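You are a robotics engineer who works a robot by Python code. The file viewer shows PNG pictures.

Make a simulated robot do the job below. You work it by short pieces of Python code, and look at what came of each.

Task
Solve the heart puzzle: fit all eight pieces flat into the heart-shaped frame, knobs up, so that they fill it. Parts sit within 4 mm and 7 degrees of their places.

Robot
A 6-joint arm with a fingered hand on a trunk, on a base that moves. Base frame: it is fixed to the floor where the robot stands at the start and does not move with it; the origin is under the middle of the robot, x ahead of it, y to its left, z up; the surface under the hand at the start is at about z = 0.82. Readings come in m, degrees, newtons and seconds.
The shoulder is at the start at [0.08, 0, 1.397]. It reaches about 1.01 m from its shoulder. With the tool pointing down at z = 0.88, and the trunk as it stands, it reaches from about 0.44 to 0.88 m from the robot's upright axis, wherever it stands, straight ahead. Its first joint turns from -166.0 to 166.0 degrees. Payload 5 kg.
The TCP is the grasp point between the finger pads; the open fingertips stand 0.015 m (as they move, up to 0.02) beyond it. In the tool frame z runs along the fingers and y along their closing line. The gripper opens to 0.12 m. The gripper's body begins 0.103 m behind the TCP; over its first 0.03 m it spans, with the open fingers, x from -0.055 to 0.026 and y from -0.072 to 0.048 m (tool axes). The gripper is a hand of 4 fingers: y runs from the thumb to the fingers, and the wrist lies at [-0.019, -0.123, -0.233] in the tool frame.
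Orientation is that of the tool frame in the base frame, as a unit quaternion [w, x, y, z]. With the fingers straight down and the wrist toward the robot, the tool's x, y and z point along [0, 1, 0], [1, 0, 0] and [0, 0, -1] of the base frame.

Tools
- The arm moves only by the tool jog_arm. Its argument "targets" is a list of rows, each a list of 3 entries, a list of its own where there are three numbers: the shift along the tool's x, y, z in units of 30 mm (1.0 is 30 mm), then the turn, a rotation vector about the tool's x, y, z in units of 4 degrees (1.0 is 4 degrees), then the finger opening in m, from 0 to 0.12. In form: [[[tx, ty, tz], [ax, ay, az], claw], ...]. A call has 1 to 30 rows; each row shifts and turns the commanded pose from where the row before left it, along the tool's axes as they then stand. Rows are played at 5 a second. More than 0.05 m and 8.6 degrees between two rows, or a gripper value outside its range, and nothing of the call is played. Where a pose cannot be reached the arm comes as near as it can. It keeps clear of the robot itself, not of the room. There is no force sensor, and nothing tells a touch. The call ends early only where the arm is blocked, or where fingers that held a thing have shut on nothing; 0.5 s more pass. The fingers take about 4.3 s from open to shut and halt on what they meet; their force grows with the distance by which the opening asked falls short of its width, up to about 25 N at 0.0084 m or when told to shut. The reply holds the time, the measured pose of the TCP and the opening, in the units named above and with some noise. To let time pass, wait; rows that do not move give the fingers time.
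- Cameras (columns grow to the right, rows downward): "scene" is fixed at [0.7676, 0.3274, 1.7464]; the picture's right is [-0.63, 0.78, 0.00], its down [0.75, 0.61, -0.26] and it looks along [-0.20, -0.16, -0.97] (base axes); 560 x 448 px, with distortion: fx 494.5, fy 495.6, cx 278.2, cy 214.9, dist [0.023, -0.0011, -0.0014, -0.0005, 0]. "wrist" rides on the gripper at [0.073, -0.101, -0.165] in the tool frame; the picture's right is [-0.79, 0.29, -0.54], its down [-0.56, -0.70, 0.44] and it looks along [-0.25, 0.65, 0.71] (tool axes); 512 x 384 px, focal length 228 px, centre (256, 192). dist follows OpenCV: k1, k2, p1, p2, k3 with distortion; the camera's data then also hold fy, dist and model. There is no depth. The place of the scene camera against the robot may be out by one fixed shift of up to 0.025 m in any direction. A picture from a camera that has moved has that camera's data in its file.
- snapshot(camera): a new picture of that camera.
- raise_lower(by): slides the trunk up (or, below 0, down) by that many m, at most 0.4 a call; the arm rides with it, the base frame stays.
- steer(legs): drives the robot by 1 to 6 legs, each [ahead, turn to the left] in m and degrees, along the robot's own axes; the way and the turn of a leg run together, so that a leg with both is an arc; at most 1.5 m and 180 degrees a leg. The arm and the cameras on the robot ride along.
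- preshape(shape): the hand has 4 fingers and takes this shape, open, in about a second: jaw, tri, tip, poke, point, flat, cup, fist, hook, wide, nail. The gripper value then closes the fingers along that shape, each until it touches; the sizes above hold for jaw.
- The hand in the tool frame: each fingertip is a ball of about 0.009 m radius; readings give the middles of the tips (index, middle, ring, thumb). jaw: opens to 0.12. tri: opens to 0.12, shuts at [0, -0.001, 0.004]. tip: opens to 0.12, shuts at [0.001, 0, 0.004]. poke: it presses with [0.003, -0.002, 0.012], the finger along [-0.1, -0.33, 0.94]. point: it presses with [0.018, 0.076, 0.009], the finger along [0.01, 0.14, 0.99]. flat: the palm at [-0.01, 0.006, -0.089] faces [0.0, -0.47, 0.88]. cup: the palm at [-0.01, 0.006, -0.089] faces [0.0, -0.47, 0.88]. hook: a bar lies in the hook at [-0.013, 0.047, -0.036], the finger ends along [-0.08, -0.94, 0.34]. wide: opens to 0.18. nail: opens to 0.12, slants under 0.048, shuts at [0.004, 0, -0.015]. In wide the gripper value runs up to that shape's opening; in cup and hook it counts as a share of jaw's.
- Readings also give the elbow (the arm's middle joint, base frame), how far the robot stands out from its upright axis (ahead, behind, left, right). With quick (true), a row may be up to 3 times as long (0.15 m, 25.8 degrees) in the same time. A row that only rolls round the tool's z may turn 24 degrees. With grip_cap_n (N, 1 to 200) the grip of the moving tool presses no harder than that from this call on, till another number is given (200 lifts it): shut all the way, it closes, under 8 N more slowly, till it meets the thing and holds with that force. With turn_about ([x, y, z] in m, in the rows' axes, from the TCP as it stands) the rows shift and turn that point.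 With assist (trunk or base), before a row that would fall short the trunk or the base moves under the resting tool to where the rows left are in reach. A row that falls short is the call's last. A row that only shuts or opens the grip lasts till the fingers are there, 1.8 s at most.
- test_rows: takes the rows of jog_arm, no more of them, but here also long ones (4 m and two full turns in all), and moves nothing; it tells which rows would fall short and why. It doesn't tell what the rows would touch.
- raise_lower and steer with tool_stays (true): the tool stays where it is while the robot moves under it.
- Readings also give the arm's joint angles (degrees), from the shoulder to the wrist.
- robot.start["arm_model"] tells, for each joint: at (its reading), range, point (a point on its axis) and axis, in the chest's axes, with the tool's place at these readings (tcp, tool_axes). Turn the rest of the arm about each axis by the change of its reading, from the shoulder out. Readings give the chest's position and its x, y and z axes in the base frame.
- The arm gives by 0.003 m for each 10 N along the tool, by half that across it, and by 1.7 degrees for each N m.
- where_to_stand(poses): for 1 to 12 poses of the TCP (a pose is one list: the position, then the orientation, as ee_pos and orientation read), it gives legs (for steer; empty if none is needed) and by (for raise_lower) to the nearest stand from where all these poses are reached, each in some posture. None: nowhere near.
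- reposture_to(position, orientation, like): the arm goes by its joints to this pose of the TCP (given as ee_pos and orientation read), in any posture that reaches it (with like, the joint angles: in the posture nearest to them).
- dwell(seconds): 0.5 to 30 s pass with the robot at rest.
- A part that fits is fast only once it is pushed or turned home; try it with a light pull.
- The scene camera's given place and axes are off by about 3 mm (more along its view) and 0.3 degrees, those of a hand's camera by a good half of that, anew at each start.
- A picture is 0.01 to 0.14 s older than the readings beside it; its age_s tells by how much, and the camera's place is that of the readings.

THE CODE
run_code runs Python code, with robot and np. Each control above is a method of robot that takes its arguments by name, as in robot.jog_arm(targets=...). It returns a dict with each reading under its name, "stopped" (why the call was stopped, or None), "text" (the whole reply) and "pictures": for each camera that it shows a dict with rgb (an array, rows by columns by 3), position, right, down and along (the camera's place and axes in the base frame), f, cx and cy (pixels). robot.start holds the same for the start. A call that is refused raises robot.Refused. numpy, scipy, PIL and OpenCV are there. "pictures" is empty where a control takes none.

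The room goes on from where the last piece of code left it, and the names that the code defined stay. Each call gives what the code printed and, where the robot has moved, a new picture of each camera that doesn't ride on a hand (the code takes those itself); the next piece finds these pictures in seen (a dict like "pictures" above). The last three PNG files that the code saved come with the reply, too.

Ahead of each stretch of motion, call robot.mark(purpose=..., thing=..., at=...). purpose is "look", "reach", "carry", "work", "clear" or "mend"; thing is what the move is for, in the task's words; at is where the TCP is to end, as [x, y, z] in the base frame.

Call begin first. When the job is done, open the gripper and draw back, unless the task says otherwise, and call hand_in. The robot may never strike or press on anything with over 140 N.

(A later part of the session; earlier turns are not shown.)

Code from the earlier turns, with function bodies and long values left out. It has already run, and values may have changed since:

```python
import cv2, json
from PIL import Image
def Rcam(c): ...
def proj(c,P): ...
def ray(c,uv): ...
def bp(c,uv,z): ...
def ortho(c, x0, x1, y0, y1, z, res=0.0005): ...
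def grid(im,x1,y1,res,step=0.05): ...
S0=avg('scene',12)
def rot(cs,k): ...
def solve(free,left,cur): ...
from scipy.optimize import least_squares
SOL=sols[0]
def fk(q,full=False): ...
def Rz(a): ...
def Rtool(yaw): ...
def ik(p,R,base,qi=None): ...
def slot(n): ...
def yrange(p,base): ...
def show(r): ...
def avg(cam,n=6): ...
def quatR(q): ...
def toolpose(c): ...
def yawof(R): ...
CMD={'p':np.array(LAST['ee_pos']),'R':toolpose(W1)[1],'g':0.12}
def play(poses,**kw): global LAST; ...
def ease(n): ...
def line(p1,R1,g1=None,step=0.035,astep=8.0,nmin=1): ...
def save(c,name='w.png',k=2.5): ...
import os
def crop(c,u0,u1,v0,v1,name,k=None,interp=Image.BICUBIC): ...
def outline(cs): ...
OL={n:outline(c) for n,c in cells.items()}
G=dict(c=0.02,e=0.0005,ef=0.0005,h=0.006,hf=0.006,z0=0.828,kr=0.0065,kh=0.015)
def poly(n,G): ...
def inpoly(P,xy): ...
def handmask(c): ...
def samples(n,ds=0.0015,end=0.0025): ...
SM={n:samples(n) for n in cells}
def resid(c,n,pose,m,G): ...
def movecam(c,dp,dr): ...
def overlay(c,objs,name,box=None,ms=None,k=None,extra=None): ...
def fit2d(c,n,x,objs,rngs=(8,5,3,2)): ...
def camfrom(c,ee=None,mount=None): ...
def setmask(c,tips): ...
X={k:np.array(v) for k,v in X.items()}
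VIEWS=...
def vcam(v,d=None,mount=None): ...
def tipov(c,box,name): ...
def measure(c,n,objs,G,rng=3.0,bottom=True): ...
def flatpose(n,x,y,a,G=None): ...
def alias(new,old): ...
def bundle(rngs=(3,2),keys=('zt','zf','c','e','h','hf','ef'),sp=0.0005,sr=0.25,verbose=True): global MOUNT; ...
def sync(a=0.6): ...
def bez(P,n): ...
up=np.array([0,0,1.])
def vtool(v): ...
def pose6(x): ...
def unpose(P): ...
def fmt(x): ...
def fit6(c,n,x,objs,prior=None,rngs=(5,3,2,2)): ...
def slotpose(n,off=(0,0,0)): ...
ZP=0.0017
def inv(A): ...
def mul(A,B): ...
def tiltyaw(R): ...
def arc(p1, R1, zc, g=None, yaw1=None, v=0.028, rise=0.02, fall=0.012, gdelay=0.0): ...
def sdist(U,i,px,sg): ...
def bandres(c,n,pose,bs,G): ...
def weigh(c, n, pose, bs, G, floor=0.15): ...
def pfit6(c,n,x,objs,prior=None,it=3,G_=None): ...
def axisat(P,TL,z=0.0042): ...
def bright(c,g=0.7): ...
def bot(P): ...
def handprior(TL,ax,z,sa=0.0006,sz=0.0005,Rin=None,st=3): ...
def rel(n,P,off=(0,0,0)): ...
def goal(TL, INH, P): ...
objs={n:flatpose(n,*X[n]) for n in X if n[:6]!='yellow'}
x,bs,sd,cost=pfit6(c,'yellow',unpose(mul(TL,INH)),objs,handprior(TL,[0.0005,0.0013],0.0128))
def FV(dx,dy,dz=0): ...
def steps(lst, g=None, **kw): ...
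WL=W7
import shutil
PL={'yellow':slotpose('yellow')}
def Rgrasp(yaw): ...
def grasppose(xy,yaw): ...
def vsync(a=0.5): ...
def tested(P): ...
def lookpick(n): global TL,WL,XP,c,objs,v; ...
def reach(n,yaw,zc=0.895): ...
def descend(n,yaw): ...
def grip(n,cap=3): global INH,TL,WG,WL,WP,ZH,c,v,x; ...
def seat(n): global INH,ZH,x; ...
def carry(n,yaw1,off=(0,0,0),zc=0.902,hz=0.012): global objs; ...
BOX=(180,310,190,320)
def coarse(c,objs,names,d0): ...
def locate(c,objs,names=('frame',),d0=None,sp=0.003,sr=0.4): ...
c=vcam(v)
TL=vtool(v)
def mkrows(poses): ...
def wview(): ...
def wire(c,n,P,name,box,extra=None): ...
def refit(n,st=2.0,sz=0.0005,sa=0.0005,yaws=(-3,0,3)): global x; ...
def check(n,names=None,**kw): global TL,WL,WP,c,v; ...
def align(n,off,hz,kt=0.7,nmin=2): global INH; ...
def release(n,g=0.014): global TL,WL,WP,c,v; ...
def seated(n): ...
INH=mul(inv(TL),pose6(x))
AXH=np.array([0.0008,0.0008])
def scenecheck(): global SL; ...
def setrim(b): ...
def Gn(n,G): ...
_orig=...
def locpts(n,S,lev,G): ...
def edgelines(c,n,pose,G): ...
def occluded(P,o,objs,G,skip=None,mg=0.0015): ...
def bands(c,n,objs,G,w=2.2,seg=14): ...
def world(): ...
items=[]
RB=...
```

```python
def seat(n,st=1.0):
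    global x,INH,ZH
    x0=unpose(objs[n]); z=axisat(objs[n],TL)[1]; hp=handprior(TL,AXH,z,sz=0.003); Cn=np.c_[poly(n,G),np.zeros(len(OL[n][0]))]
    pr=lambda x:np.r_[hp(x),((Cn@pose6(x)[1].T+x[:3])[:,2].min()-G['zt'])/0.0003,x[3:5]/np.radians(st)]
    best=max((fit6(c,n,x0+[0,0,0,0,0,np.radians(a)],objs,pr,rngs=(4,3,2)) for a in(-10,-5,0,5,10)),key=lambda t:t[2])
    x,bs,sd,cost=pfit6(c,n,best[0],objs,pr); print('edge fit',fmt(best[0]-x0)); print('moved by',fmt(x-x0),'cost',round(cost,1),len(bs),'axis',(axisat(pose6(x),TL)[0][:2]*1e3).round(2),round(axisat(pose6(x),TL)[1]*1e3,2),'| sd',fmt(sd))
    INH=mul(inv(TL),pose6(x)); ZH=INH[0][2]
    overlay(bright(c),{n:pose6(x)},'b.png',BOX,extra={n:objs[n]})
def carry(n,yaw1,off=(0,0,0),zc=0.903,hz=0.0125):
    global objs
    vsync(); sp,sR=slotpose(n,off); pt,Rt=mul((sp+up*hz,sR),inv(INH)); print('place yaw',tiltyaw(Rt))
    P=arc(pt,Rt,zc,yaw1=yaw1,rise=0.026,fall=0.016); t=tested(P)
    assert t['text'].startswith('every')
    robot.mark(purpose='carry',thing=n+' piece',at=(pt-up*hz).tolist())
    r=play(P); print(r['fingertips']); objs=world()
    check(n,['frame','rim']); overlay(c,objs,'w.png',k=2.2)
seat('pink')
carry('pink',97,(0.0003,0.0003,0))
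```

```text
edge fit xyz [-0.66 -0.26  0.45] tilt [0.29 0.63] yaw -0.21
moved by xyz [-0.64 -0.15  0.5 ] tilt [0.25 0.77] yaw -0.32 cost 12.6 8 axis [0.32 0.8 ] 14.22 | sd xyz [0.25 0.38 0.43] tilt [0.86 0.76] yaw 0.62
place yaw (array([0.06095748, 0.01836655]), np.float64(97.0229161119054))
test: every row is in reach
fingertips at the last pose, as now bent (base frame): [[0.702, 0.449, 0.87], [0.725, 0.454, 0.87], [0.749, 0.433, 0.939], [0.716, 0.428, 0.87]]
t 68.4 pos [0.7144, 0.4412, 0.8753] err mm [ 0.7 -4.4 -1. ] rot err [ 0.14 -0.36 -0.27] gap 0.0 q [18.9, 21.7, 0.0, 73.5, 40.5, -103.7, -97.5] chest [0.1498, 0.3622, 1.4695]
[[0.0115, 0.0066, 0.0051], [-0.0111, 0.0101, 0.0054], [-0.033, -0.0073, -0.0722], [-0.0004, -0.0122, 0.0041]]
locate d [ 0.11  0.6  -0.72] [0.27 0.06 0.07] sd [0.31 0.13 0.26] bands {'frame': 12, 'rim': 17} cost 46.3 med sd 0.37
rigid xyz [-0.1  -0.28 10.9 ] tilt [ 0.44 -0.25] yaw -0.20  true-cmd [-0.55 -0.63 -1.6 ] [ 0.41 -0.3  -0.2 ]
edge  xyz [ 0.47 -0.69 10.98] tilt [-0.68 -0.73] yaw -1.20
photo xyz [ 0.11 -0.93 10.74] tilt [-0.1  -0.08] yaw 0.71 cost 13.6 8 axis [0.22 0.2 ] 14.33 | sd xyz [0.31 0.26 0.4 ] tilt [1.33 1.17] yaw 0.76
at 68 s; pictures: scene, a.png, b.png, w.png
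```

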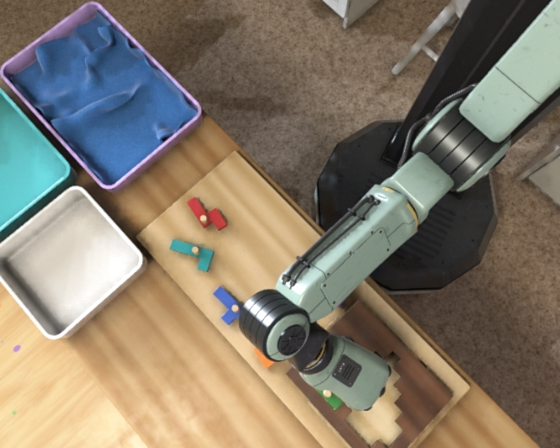

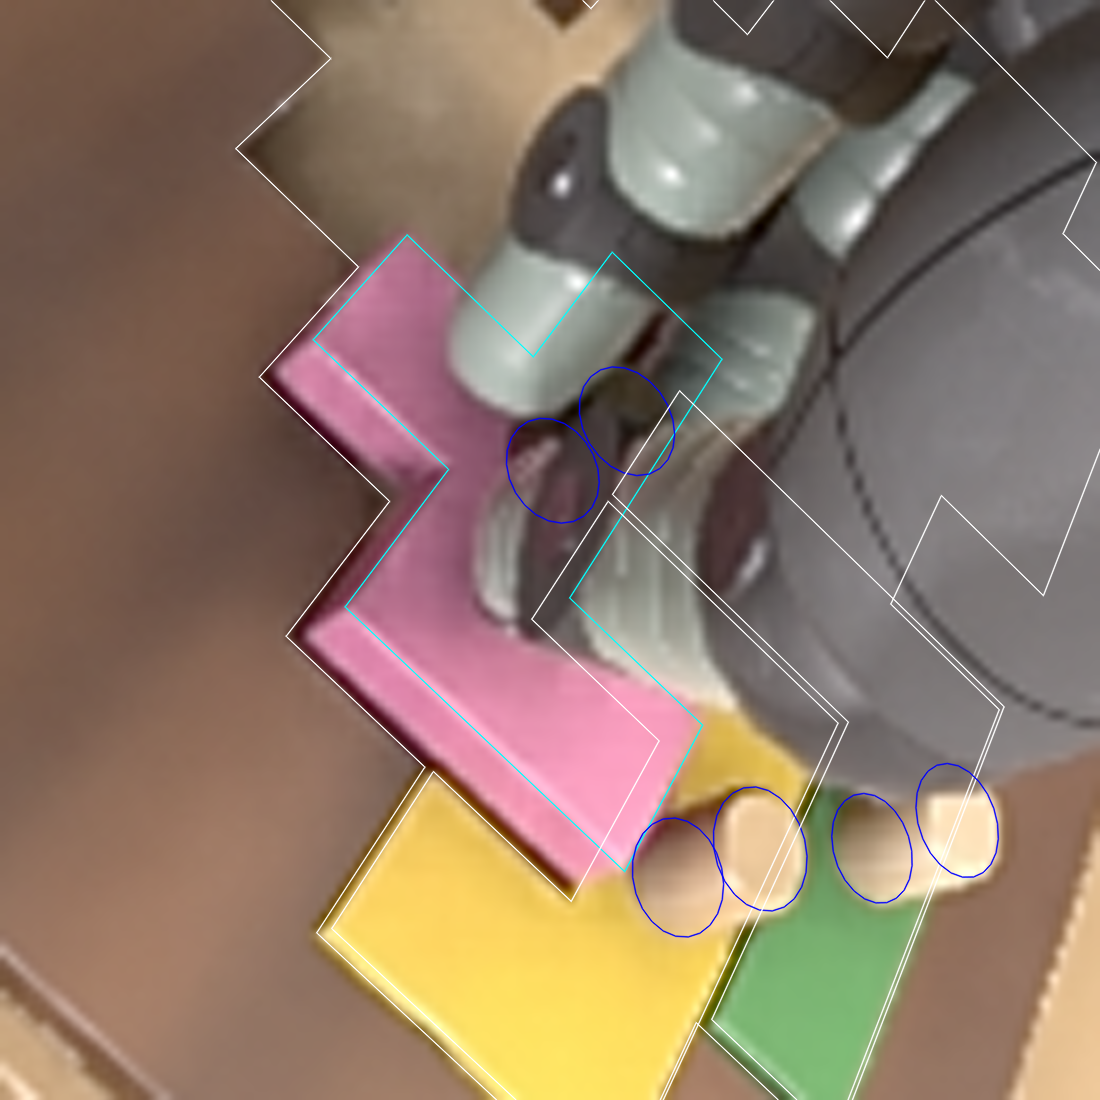

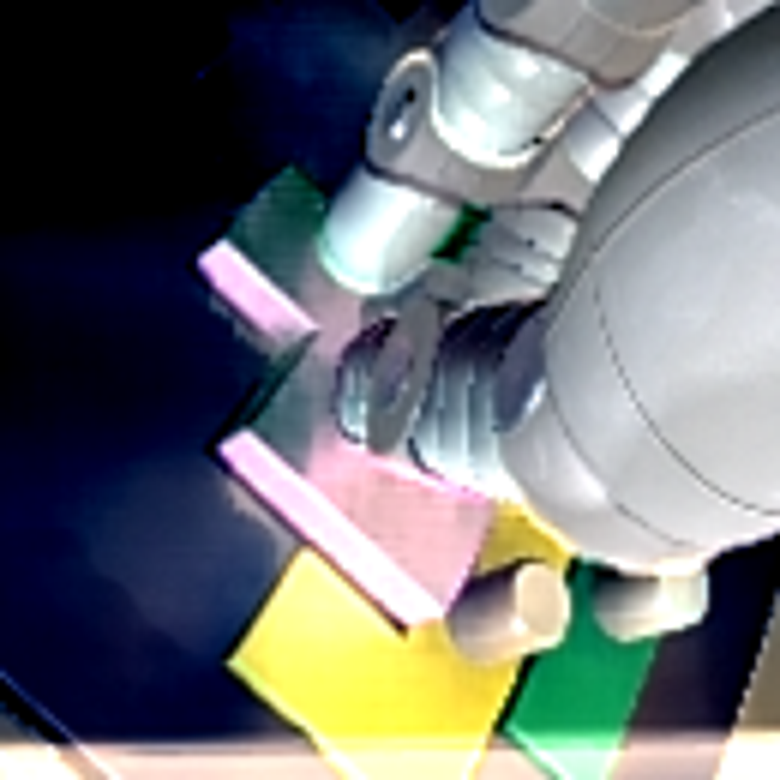

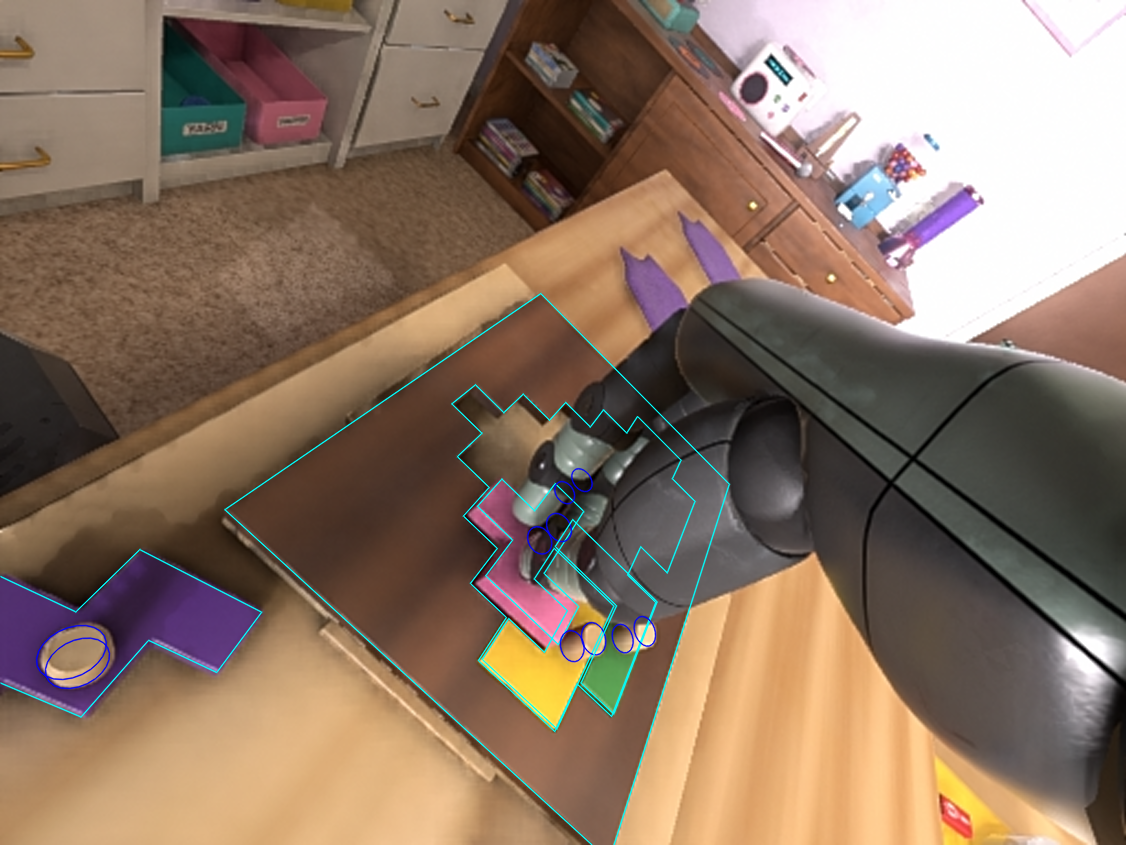

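```python
INH0=INH; Pin=mul(inv(TL),pose6(x))
for nm in(['frame','rim','purple'],['frame','rim','yellow','green'],['frame','yellow','green'],['frame','rim','yellow','green','purple']):
    v_=locate(WL,objs,nm); print('   ',fmt(rel('pink',mul(vtool(v_),Pin))))
v=v_; c=vcam(v); TL=vtool(v); refit('pink')
A=np.hstack([bright(WG)['rgb'][205:300,203:278],bright(WL)['rgb'][205:300,203:278]]).astype(np.uint8)
Image.fromarray(A).resize((A.shape[1]*10,A.shape[0]*10),Image.BICUBIC).save('b.png')
overlay(bright(c),objs,'w.png',(90,330,125,345))
```

```text
locate d [0.34 0.15 0.14] [0.01 0.54 0.36] sd [0.18 0.09 0.18] bands {'frame': 12, 'rim': 17, 'purple': 19} cost 75.2 med sd 0.36
    xyz [ 0.47 -1.3  11.72] tilt [-0.71  0.03] yaw 0.05
locate d [ 0.33  0.63 -0.77] [0.27 0.2  0.18] sd [0.17 0.11 0.25] bands {'frame': 12, 'rim': 17, 'yellow': 7, 'green': 4} cost 63.2 med sd 0.38
    xyz [ 0.47 -0.75 10.81] tilt [-0.41 -0.27] yaw -0.13
locate d [ 0.48  1.71 -1.2 ] [-0.01  0.19  0.32] sd [0.22 0.18 0.36] bands {'frame': 12, 'yellow': 7, 'green': 4} cost 36.2 med sd 0.38
    xyz [ 0.5   0.27 10.38] tilt [-0.68 -0.31] yaw 0.00
locate d [ 0.12  0.25 -0.07] [0.11 0.52 0.42] sd [0.13 0.08 0.13] bands {'frame': 12, 'rim': 17, 'yellow': 7, 'green': 4, 'purple': 19} cost 90.5 med sd 0.36
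    xyz [ 0.24 -1.2  11.52] tilt [-0.6   0.03] yaw 0.11
rigid xyz [-0.16 -0.68 11.56] tilt [0.23 0.19] yaw 0.15  true-cmd [-0.54 -0.97 -0.95] [0.25 0.16 0.15]
edge  xyz [ 0.42 -1.08 11.63] tilt [-0.89 -0.3 ] yaw -0.84
photo xyz [ 0.08 -1.33 11.4 ] tilt [-0.29  0.26] yaw 1.01 cost 13.5 8 axis [0.21 0.2 ] 14.33 | sd xyz [0.3  0.26 0.4 ] tilt [1.33 1.16] yaw 0.75
at 68 s; pictures: a.png, b.png, w.png
```

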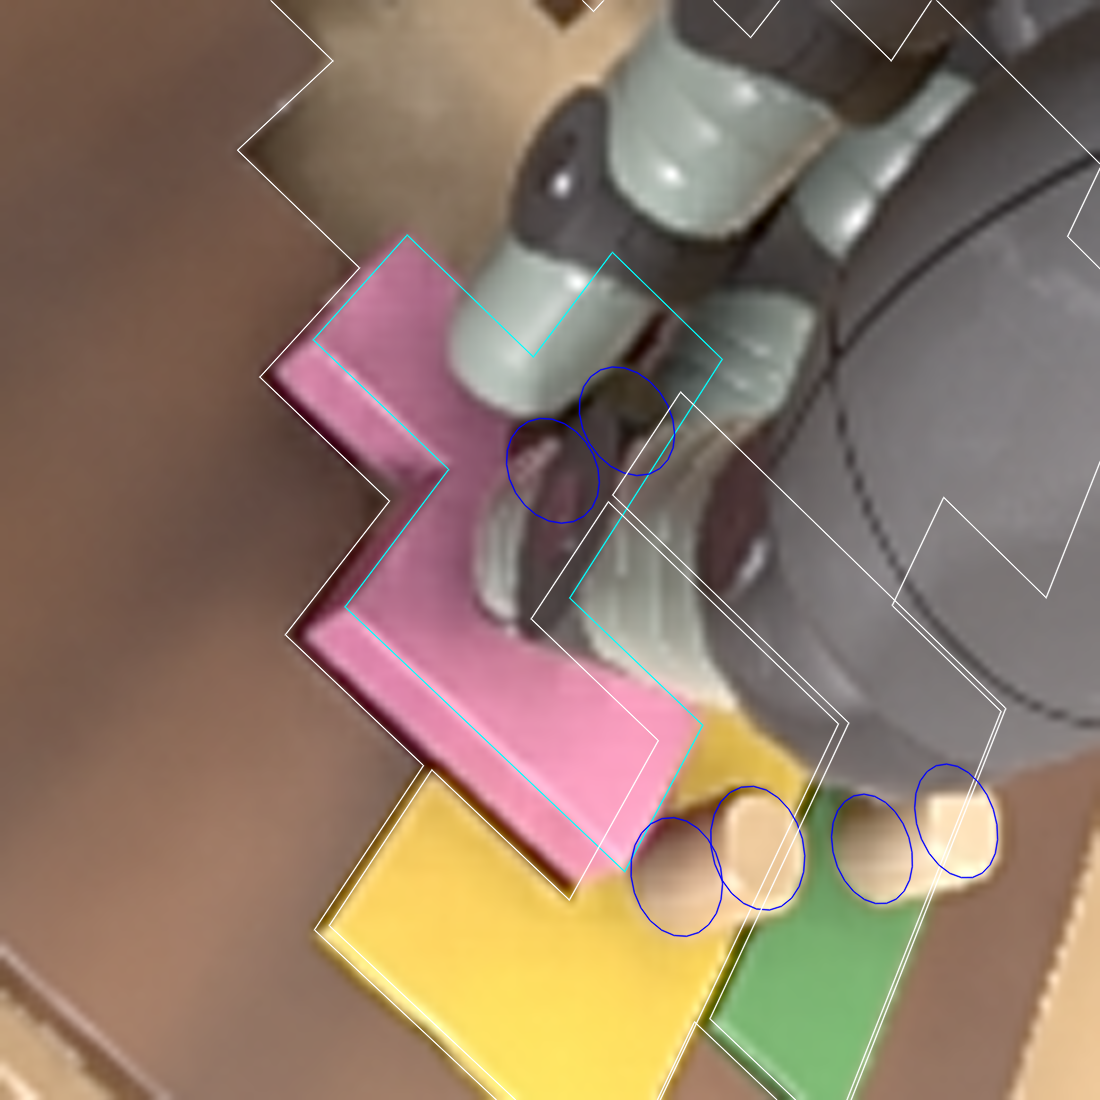

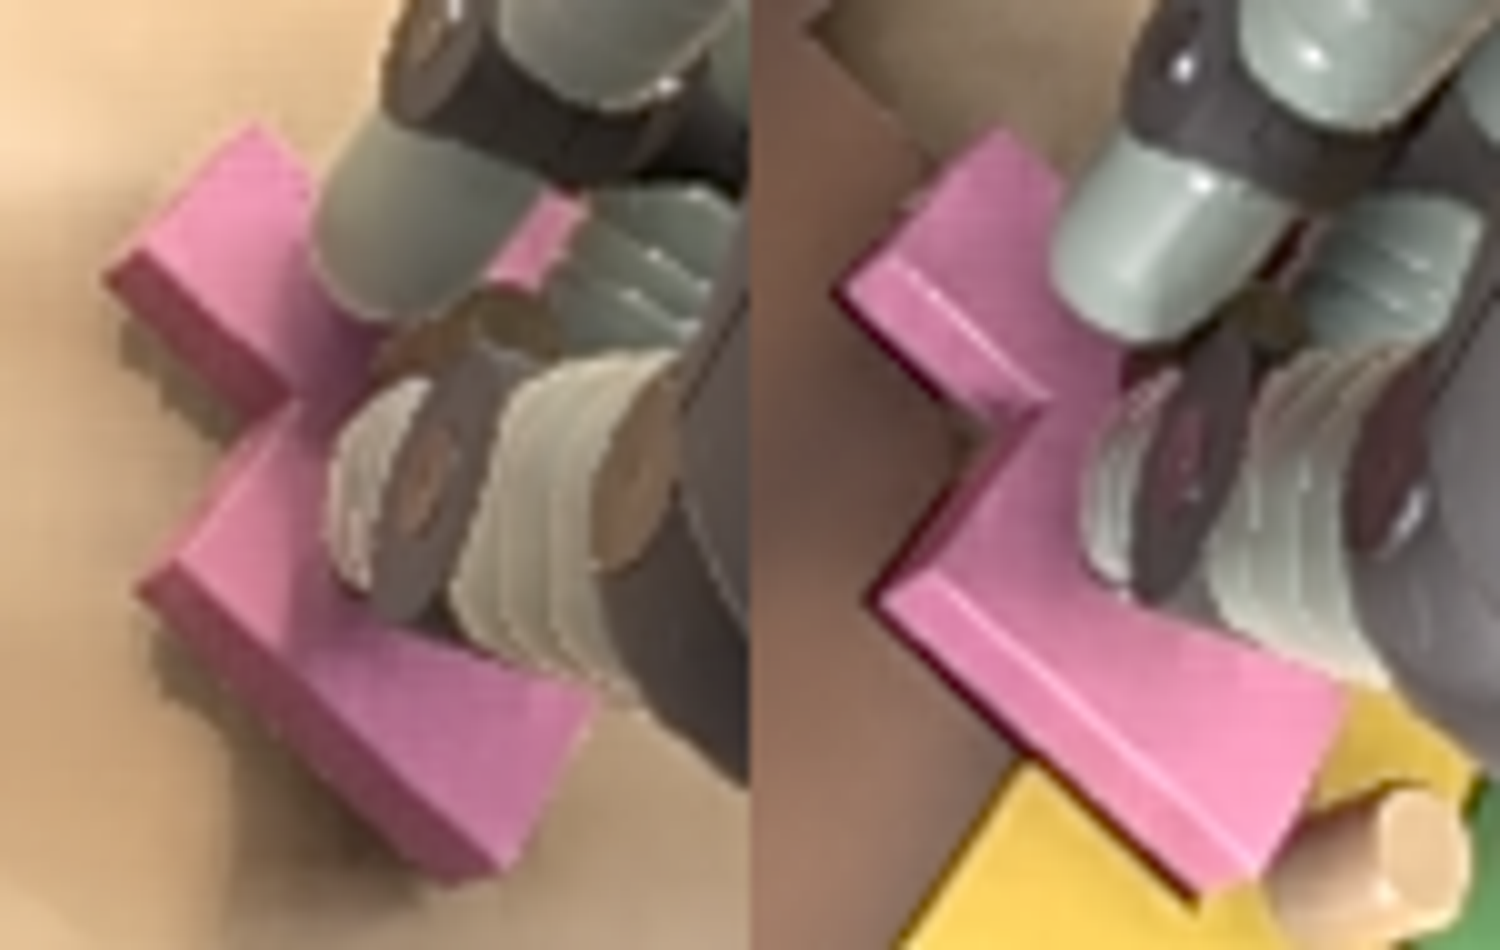

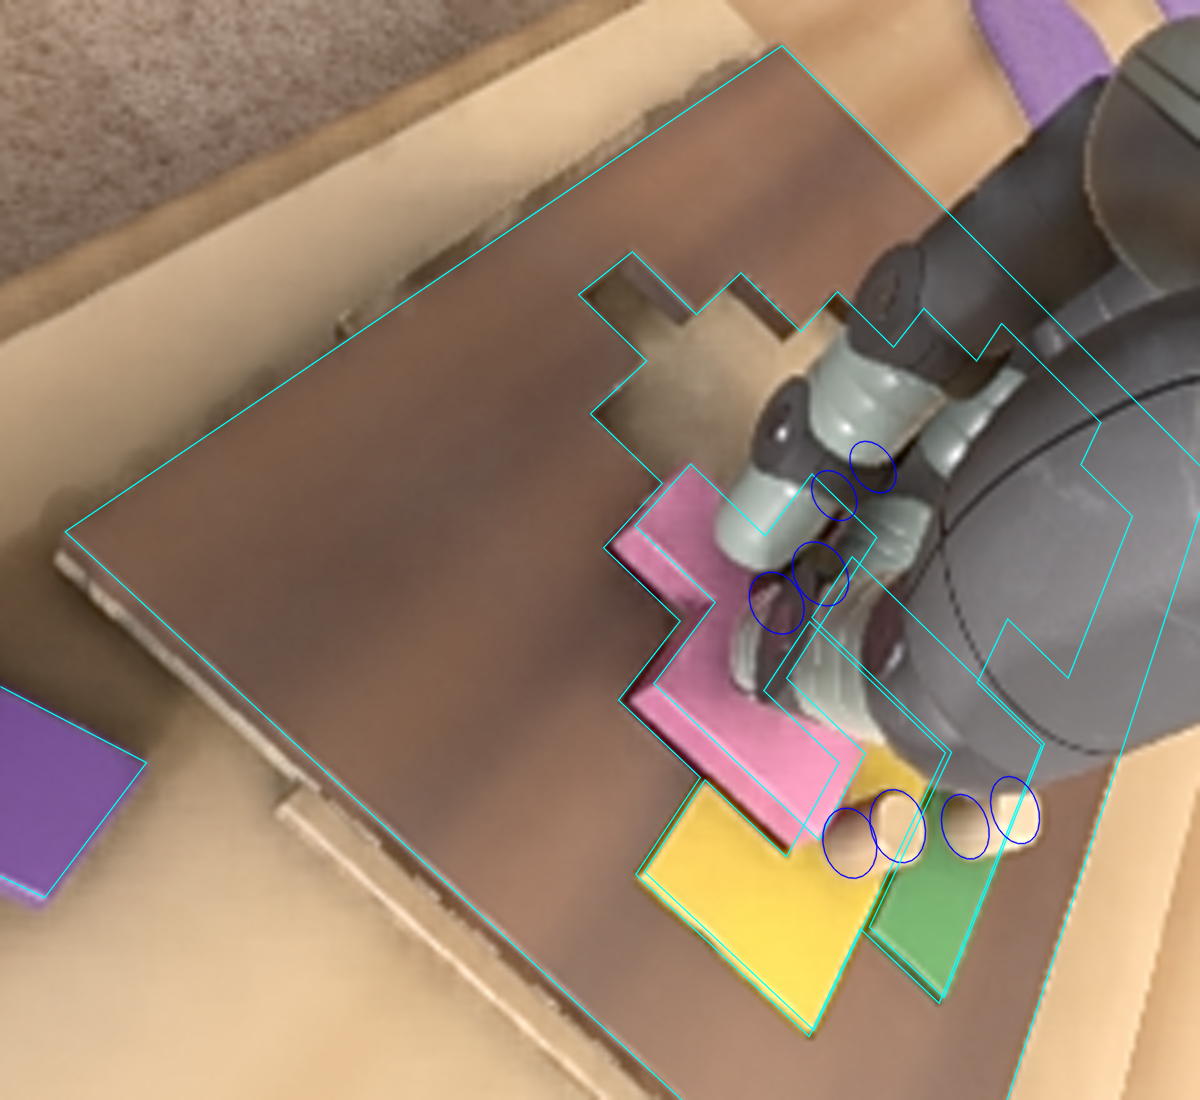

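```python
INH=mul(inv(TL),pose6(x)); NM=['frame','rim','yellow','green']
r=steps([(0,0.9,-0.8),(0,0.9,-2),(0,0.9,-4.3),(0,0.9,-6.8)]); print(r['fingertips']); check('pink',NM)
```

```text
t 69.4 pos [0.7149, 0.4432, 0.8675] err mm [ 1.1 -3.3 -2. ] rot err [ 0.13 -0.25 -0.27] gap 0.0 q [18.8, 21.8, 0.0, 72.1, 40.3, -102.6, -98.2] chest [0.1498, 0.362, 1.4694]
[[0.0115, 0.0066, 0.0051], [-0.0111, 0.0101, 0.0054], [-0.033, -0.0073, -0.0722], [-0.0004, -0.0122, 0.0041]]
locate d [-0.23 -0.56 -0.65] [0.18 0.3  0.14] sd [0.16 0.11 0.23] bands {'frame': 12, 'rim': 17, 'yellow': 7, 'green': 4} cost 59.9 med sd 0.34
rigid xyz [0.28 0.01 3.13] tilt [-0.52 -0.11] yaw -0.20  true-cmd [-0.5  -0.68 -2.53] [ 0.31  0.06 -0.13]
edge  xyz [ 0.06 -0.12  2.94] tilt [0.79 0.8 ] yaw 1.16
photo xyz [0.23 0.15 3.18] tilt [1.94 0.16] yaw 0.39 cost 12.2 8 axis [0.12 0.06] 14.18 | sd xyz [0.28 0.33 0.38] tilt [1.32 1.13] yaw 0.75
at 69 s; pictures: scene, a.png, b.png
```

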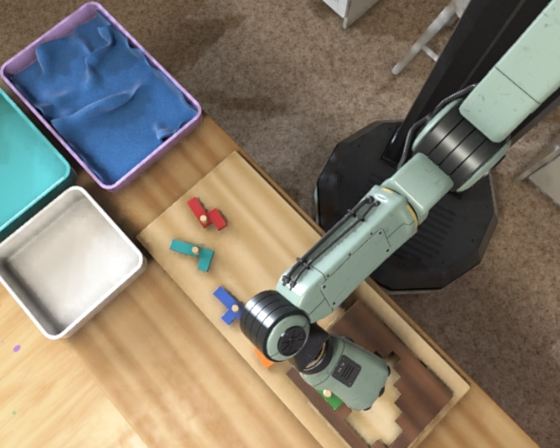

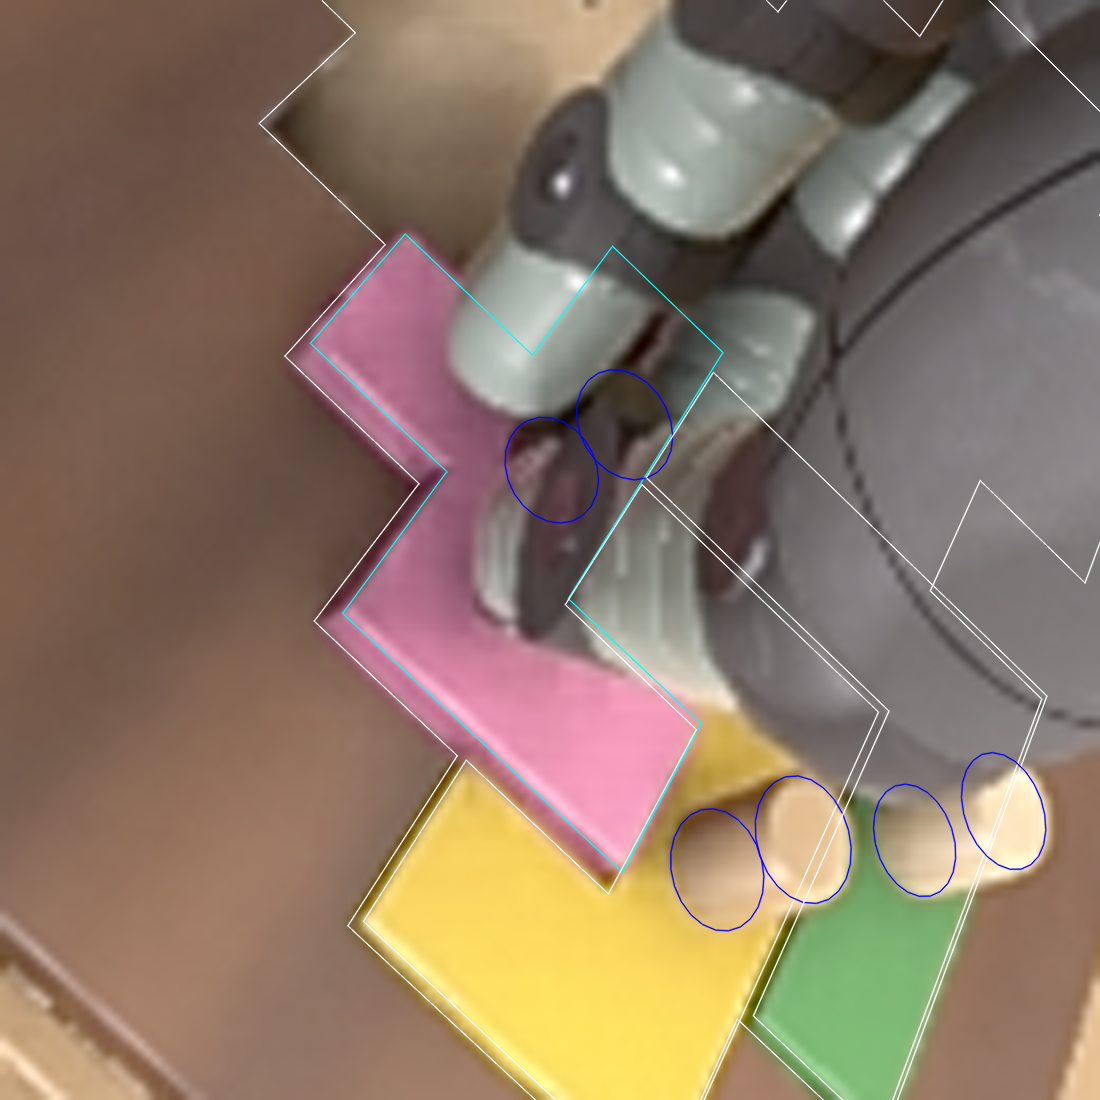

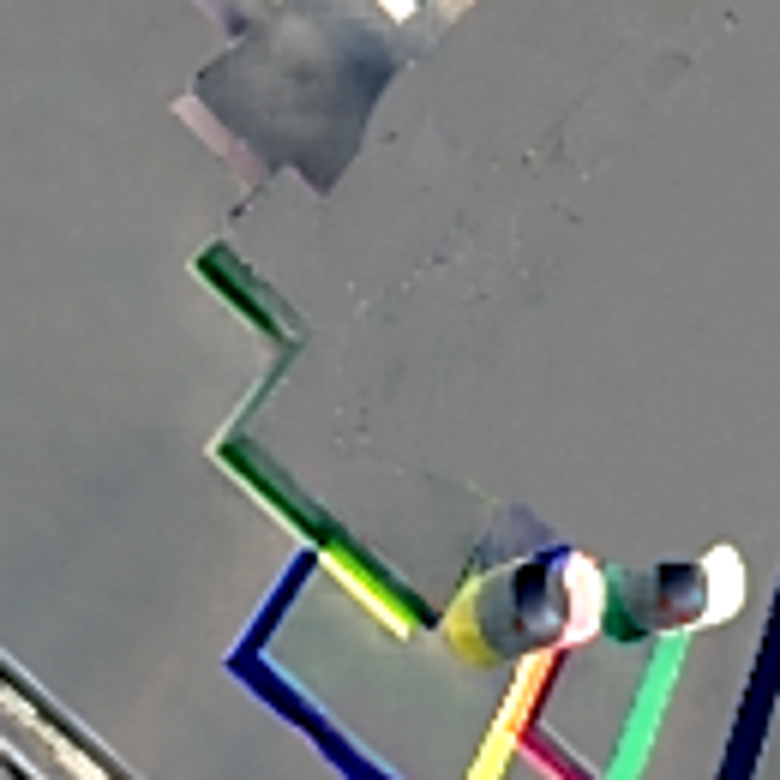

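```python
def release(n,g=0.014):
    robot.mark(purpose='clear',thing=n+' piece',at=(CMD['p']+up*0.03).tolist())
    r=play([(CMD['p'],CMD['R'],g)]); check(n,NM,sz=0.001,sa=0.001)
r=steps([(-0.3,-0.2,-1.9),(-0.5,-0.4,-3.1)]); release('pink')
if seated('pink'):
    shutil.copy('a.png','c0.png'); PL['pink']=slotpose('pink'); reach('blue',25); scenecheck(); os.remove('w.png'); shutil.copy('c0.png','c.png'); os.remove('c0.png')
```

```text
t 70.1 pos [0.7149, 0.4418, 0.865] err mm [ 1.7 -4.4 -1.4] rot err [ 0.14 -0.36 -0.27] gap 0.0 q [18.8, 21.7, 0.0, 71.8, 40.2, -102.3, -98.6] chest [0.1497, 0.362, 1.4695]
t 71.5 pos [0.7145, 0.4416, 0.8649] err mm [ 1.3 -4.6 -1.5] rot err [ 0.14 -0.36 -0.27] gap 0.0117 q [18.9, 21.7, 0.0, 71.8, 40.2, -102.3, -98.6] chest [0.1496, 0.362, 1.4695]
locate d [-0.45  0.32 -0.85] [0.21 0.31 0.15] sd [0.16 0.11 0.22] bands {'frame': 11, 'rim': 17, 'yellow': 7, 'green': 4} cost 60.8 med sd 0.34
rigid xyz [-0.22 -0.77  0.33] tilt [-0.47 -0.21] yaw -0.19  true-cmd [-0.57 -1.07 -2.23] [ 0.35 -0.05 -0.12]
edge  xyz [-0.05 -0.76  0.14] tilt [ 0.36 -0.59] yaw 1.44
photo xyz [ 0.04 -0.82  0.05] tilt [ 0.29 -1.83] yaw 0.44 cost 11.3 7 axis [0.13 0.17] 14.48 | sd xyz [0.26 0.62 0.8 ] tilt [1.61 1.3 ] yaw 0.72
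test: every row is in reach
fingertips at the last pose, as now bent (base frame): [[0.774, 0.245, 0.876], [0.783, 0.225, 0.876], [0.766, 0.193, 0.946], [0.747, 0.22, 0.875]]
t 75.2 pos [0.763, 0.229, 0.8807] err mm [ 0.  -0.3  0.4] rot err [ 0.13 -0.21  0.1 ] gap 0.0237 q [39.3, 13.8, 0.0, 86.2, 32.4, -75.6, -54.5] chest [0.1497, 0.3618, 1.4695]
locate d [-0.07  0.29 -0.2 ] [ 0.1   0.19 -0.01] sd [0.16 0.09 0.14] bands {'purple': 2, 'red': 0, 'teal': 7, 'orange': 10, 'frame': 12, 'rim': 15} cost 51.0 med sd 0.22
blue seen at [ 0.7635  0.2307 -3.6382] model [ 0.7636  0.2305 -3.9238] 87 0.1 true-cmd [0.13 0.29 0.29]
knob axis in tool [0.81 0.61] 35.24
at 75 s; pictures: scene, a.png, s.png, c.png
```

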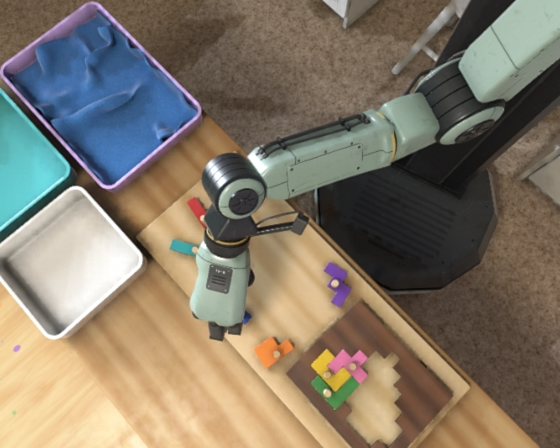

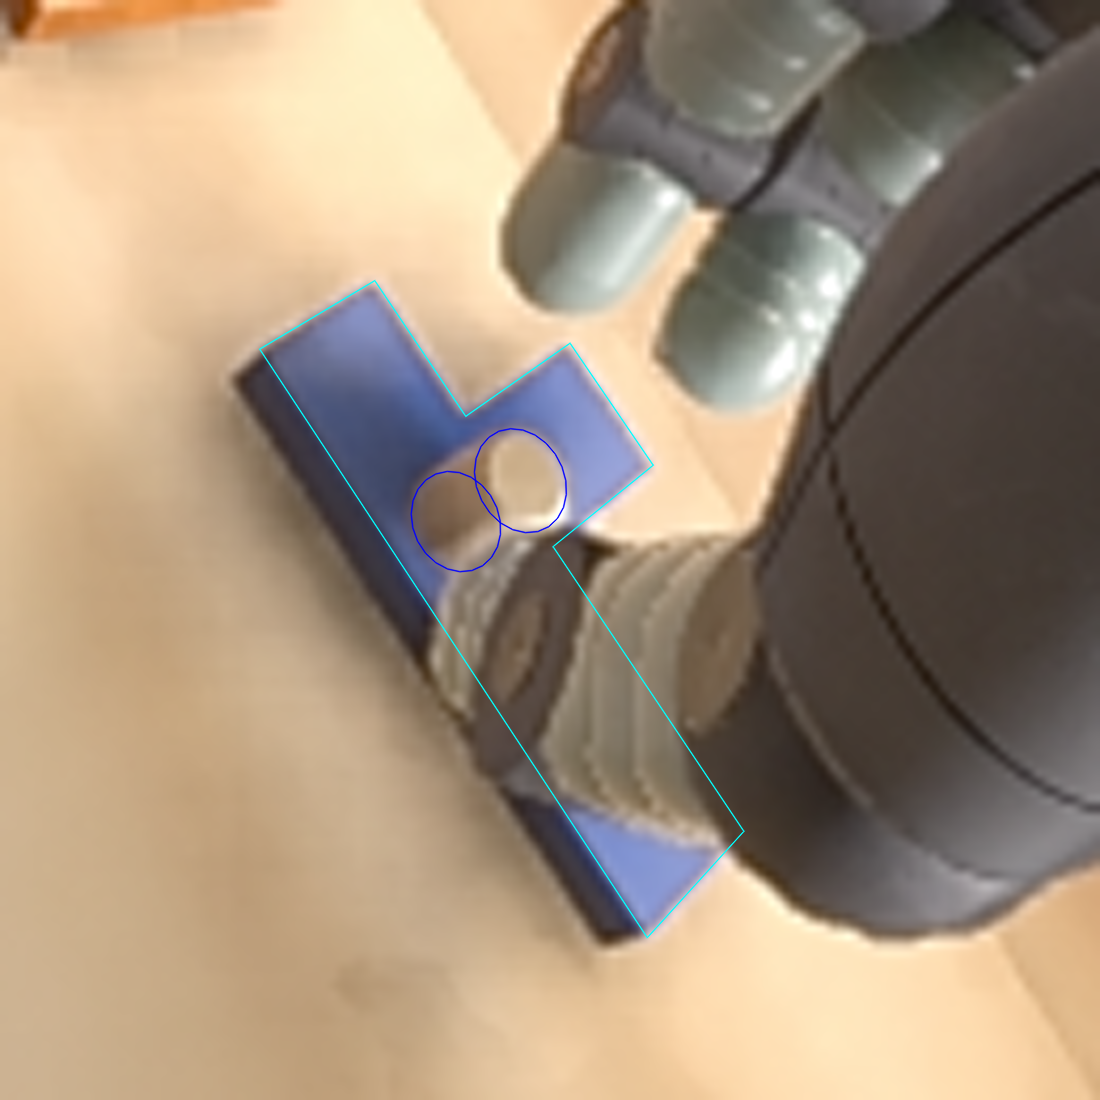

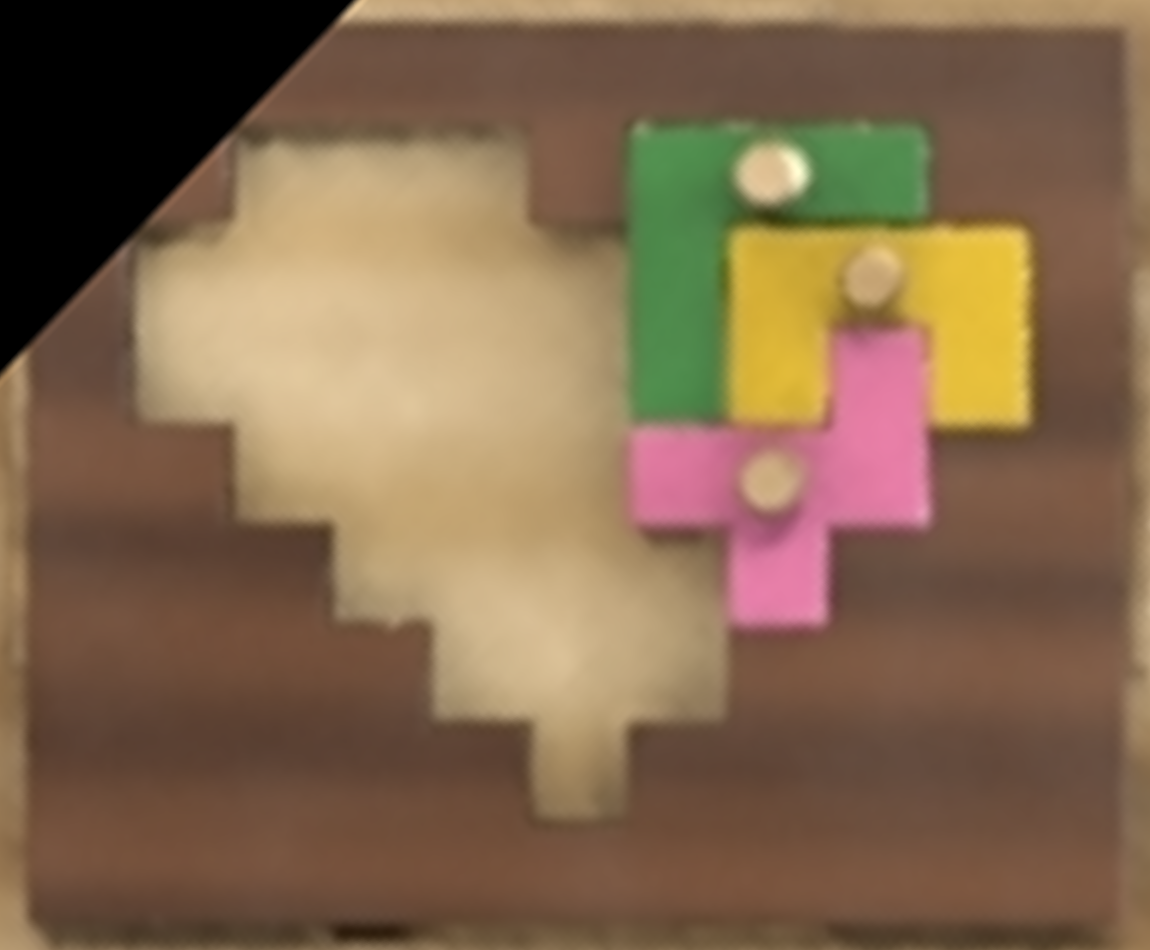

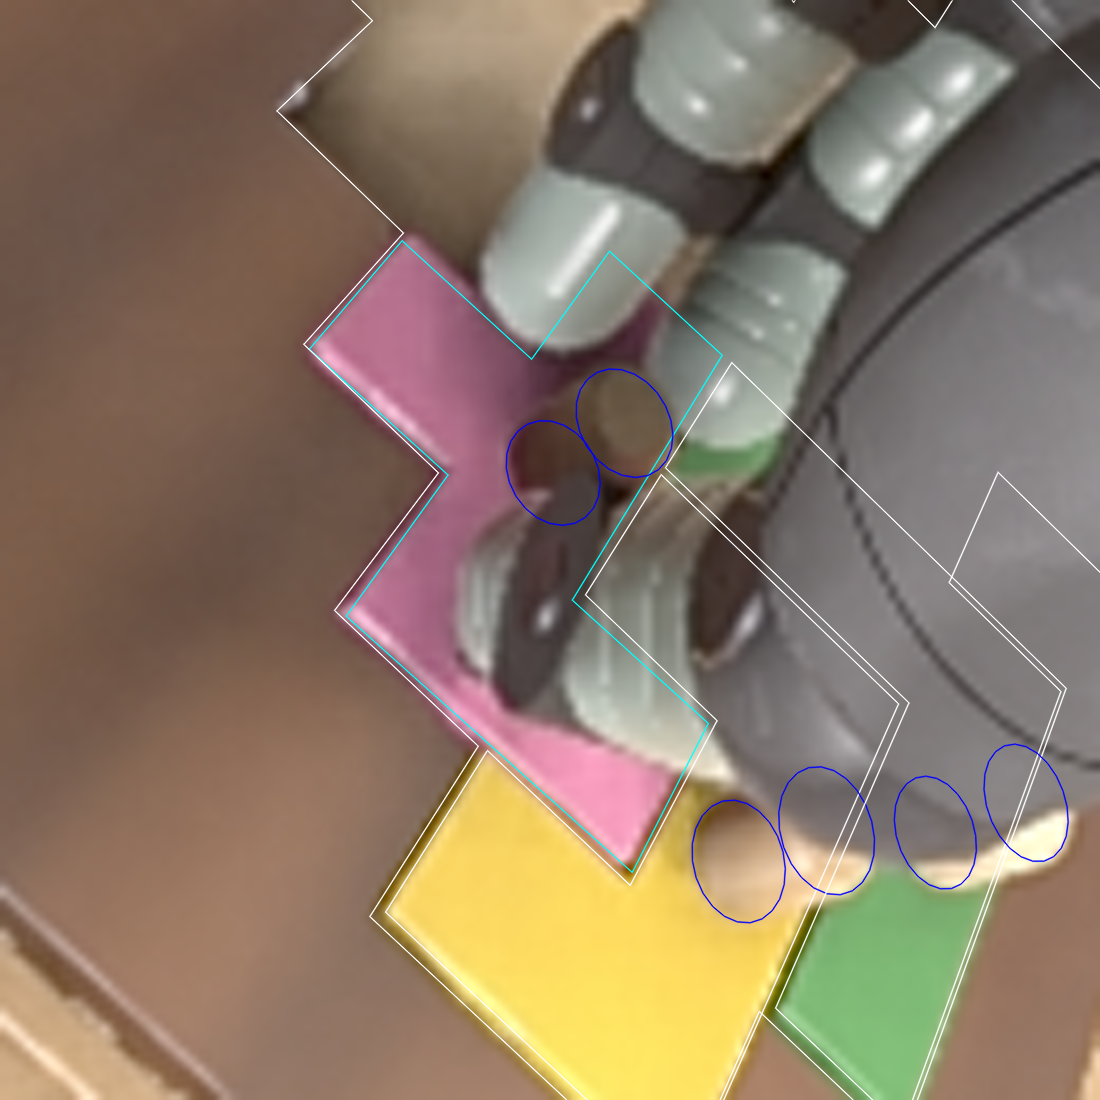

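```python
AXH=np.array([0.0009,0.0008])
descend('blue',25); grip('blue')
```

```text
t 76.5 pos [0.7628, 0.2269, 0.8587] err mm [-0.1 -2.3  0.7] rot err [ 0.13 -0.21  0.1 ] gap 0.0211 q [39.5, 13.8, 0.0, 82.5, 33.0, -72.5, -56.7] chest [0.1497, 0.3619, 1.4695]
locate d [ 0.06  1.11 -0.29] [0.14 0.22 0.01] sd [0.13 0.09 0.13] bands {'purple': 2, 'red': 0, 'teal': 8, 'orange': 10, 'frame': 6, 'rim': 13} cost 42.9 med sd 0.23
blue seen at [ 0.7635  0.2304 -3.6916] model [ 0.7636  0.2305 -3.9238] 36 0.05 true-cmd [ 0.2  -0.85  0.49]
knob axis in tool [1.68 1.08] 13.21
t 78.1 pos [0.7626, 0.2276, 0.858] err mm [-0.2 -2.4 -0.1] rot err [ 0.13 -0.21  0.1 ] gap 0.0009 q [39.3, 13.7, 0.0, 82.6, 32.9, -72.4, -56.6] chest [0.1496, 0.3619, 1.4695]
[[0.0121, 0.006, 0.0046], [-0.0105, 0.0118, 0.0051], [-0.0329, -0.0074, -0.0708], [-0.0005, -0.0115, 0.0044]]
locate d [0.35 1.74 0.26] [ 0.11  0.24 -0.  ] sd [0.13 0.09 0.13] bands {'purple': 2, 'red': 0, 'teal': 8, 'orange': 10, 'frame': 6, 'rim': 13} cost 42.9 med sd 0.22
edge fit xyz [0.48 0.02 0.15] tilt [0.06 0.29] yaw -1.01
moved by xyz [0.31 0.09 0.18] tilt [0.02 0.35] yaw -1.07 cost 6.7 5 axis [0.45 0.8 ] 12.86 | sd xyz [0.33 0.2  0.39] tilt [0.77 0.73] yaw 0.61
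at 78 s; pictures: scene, w.png, a.png, b.png
```

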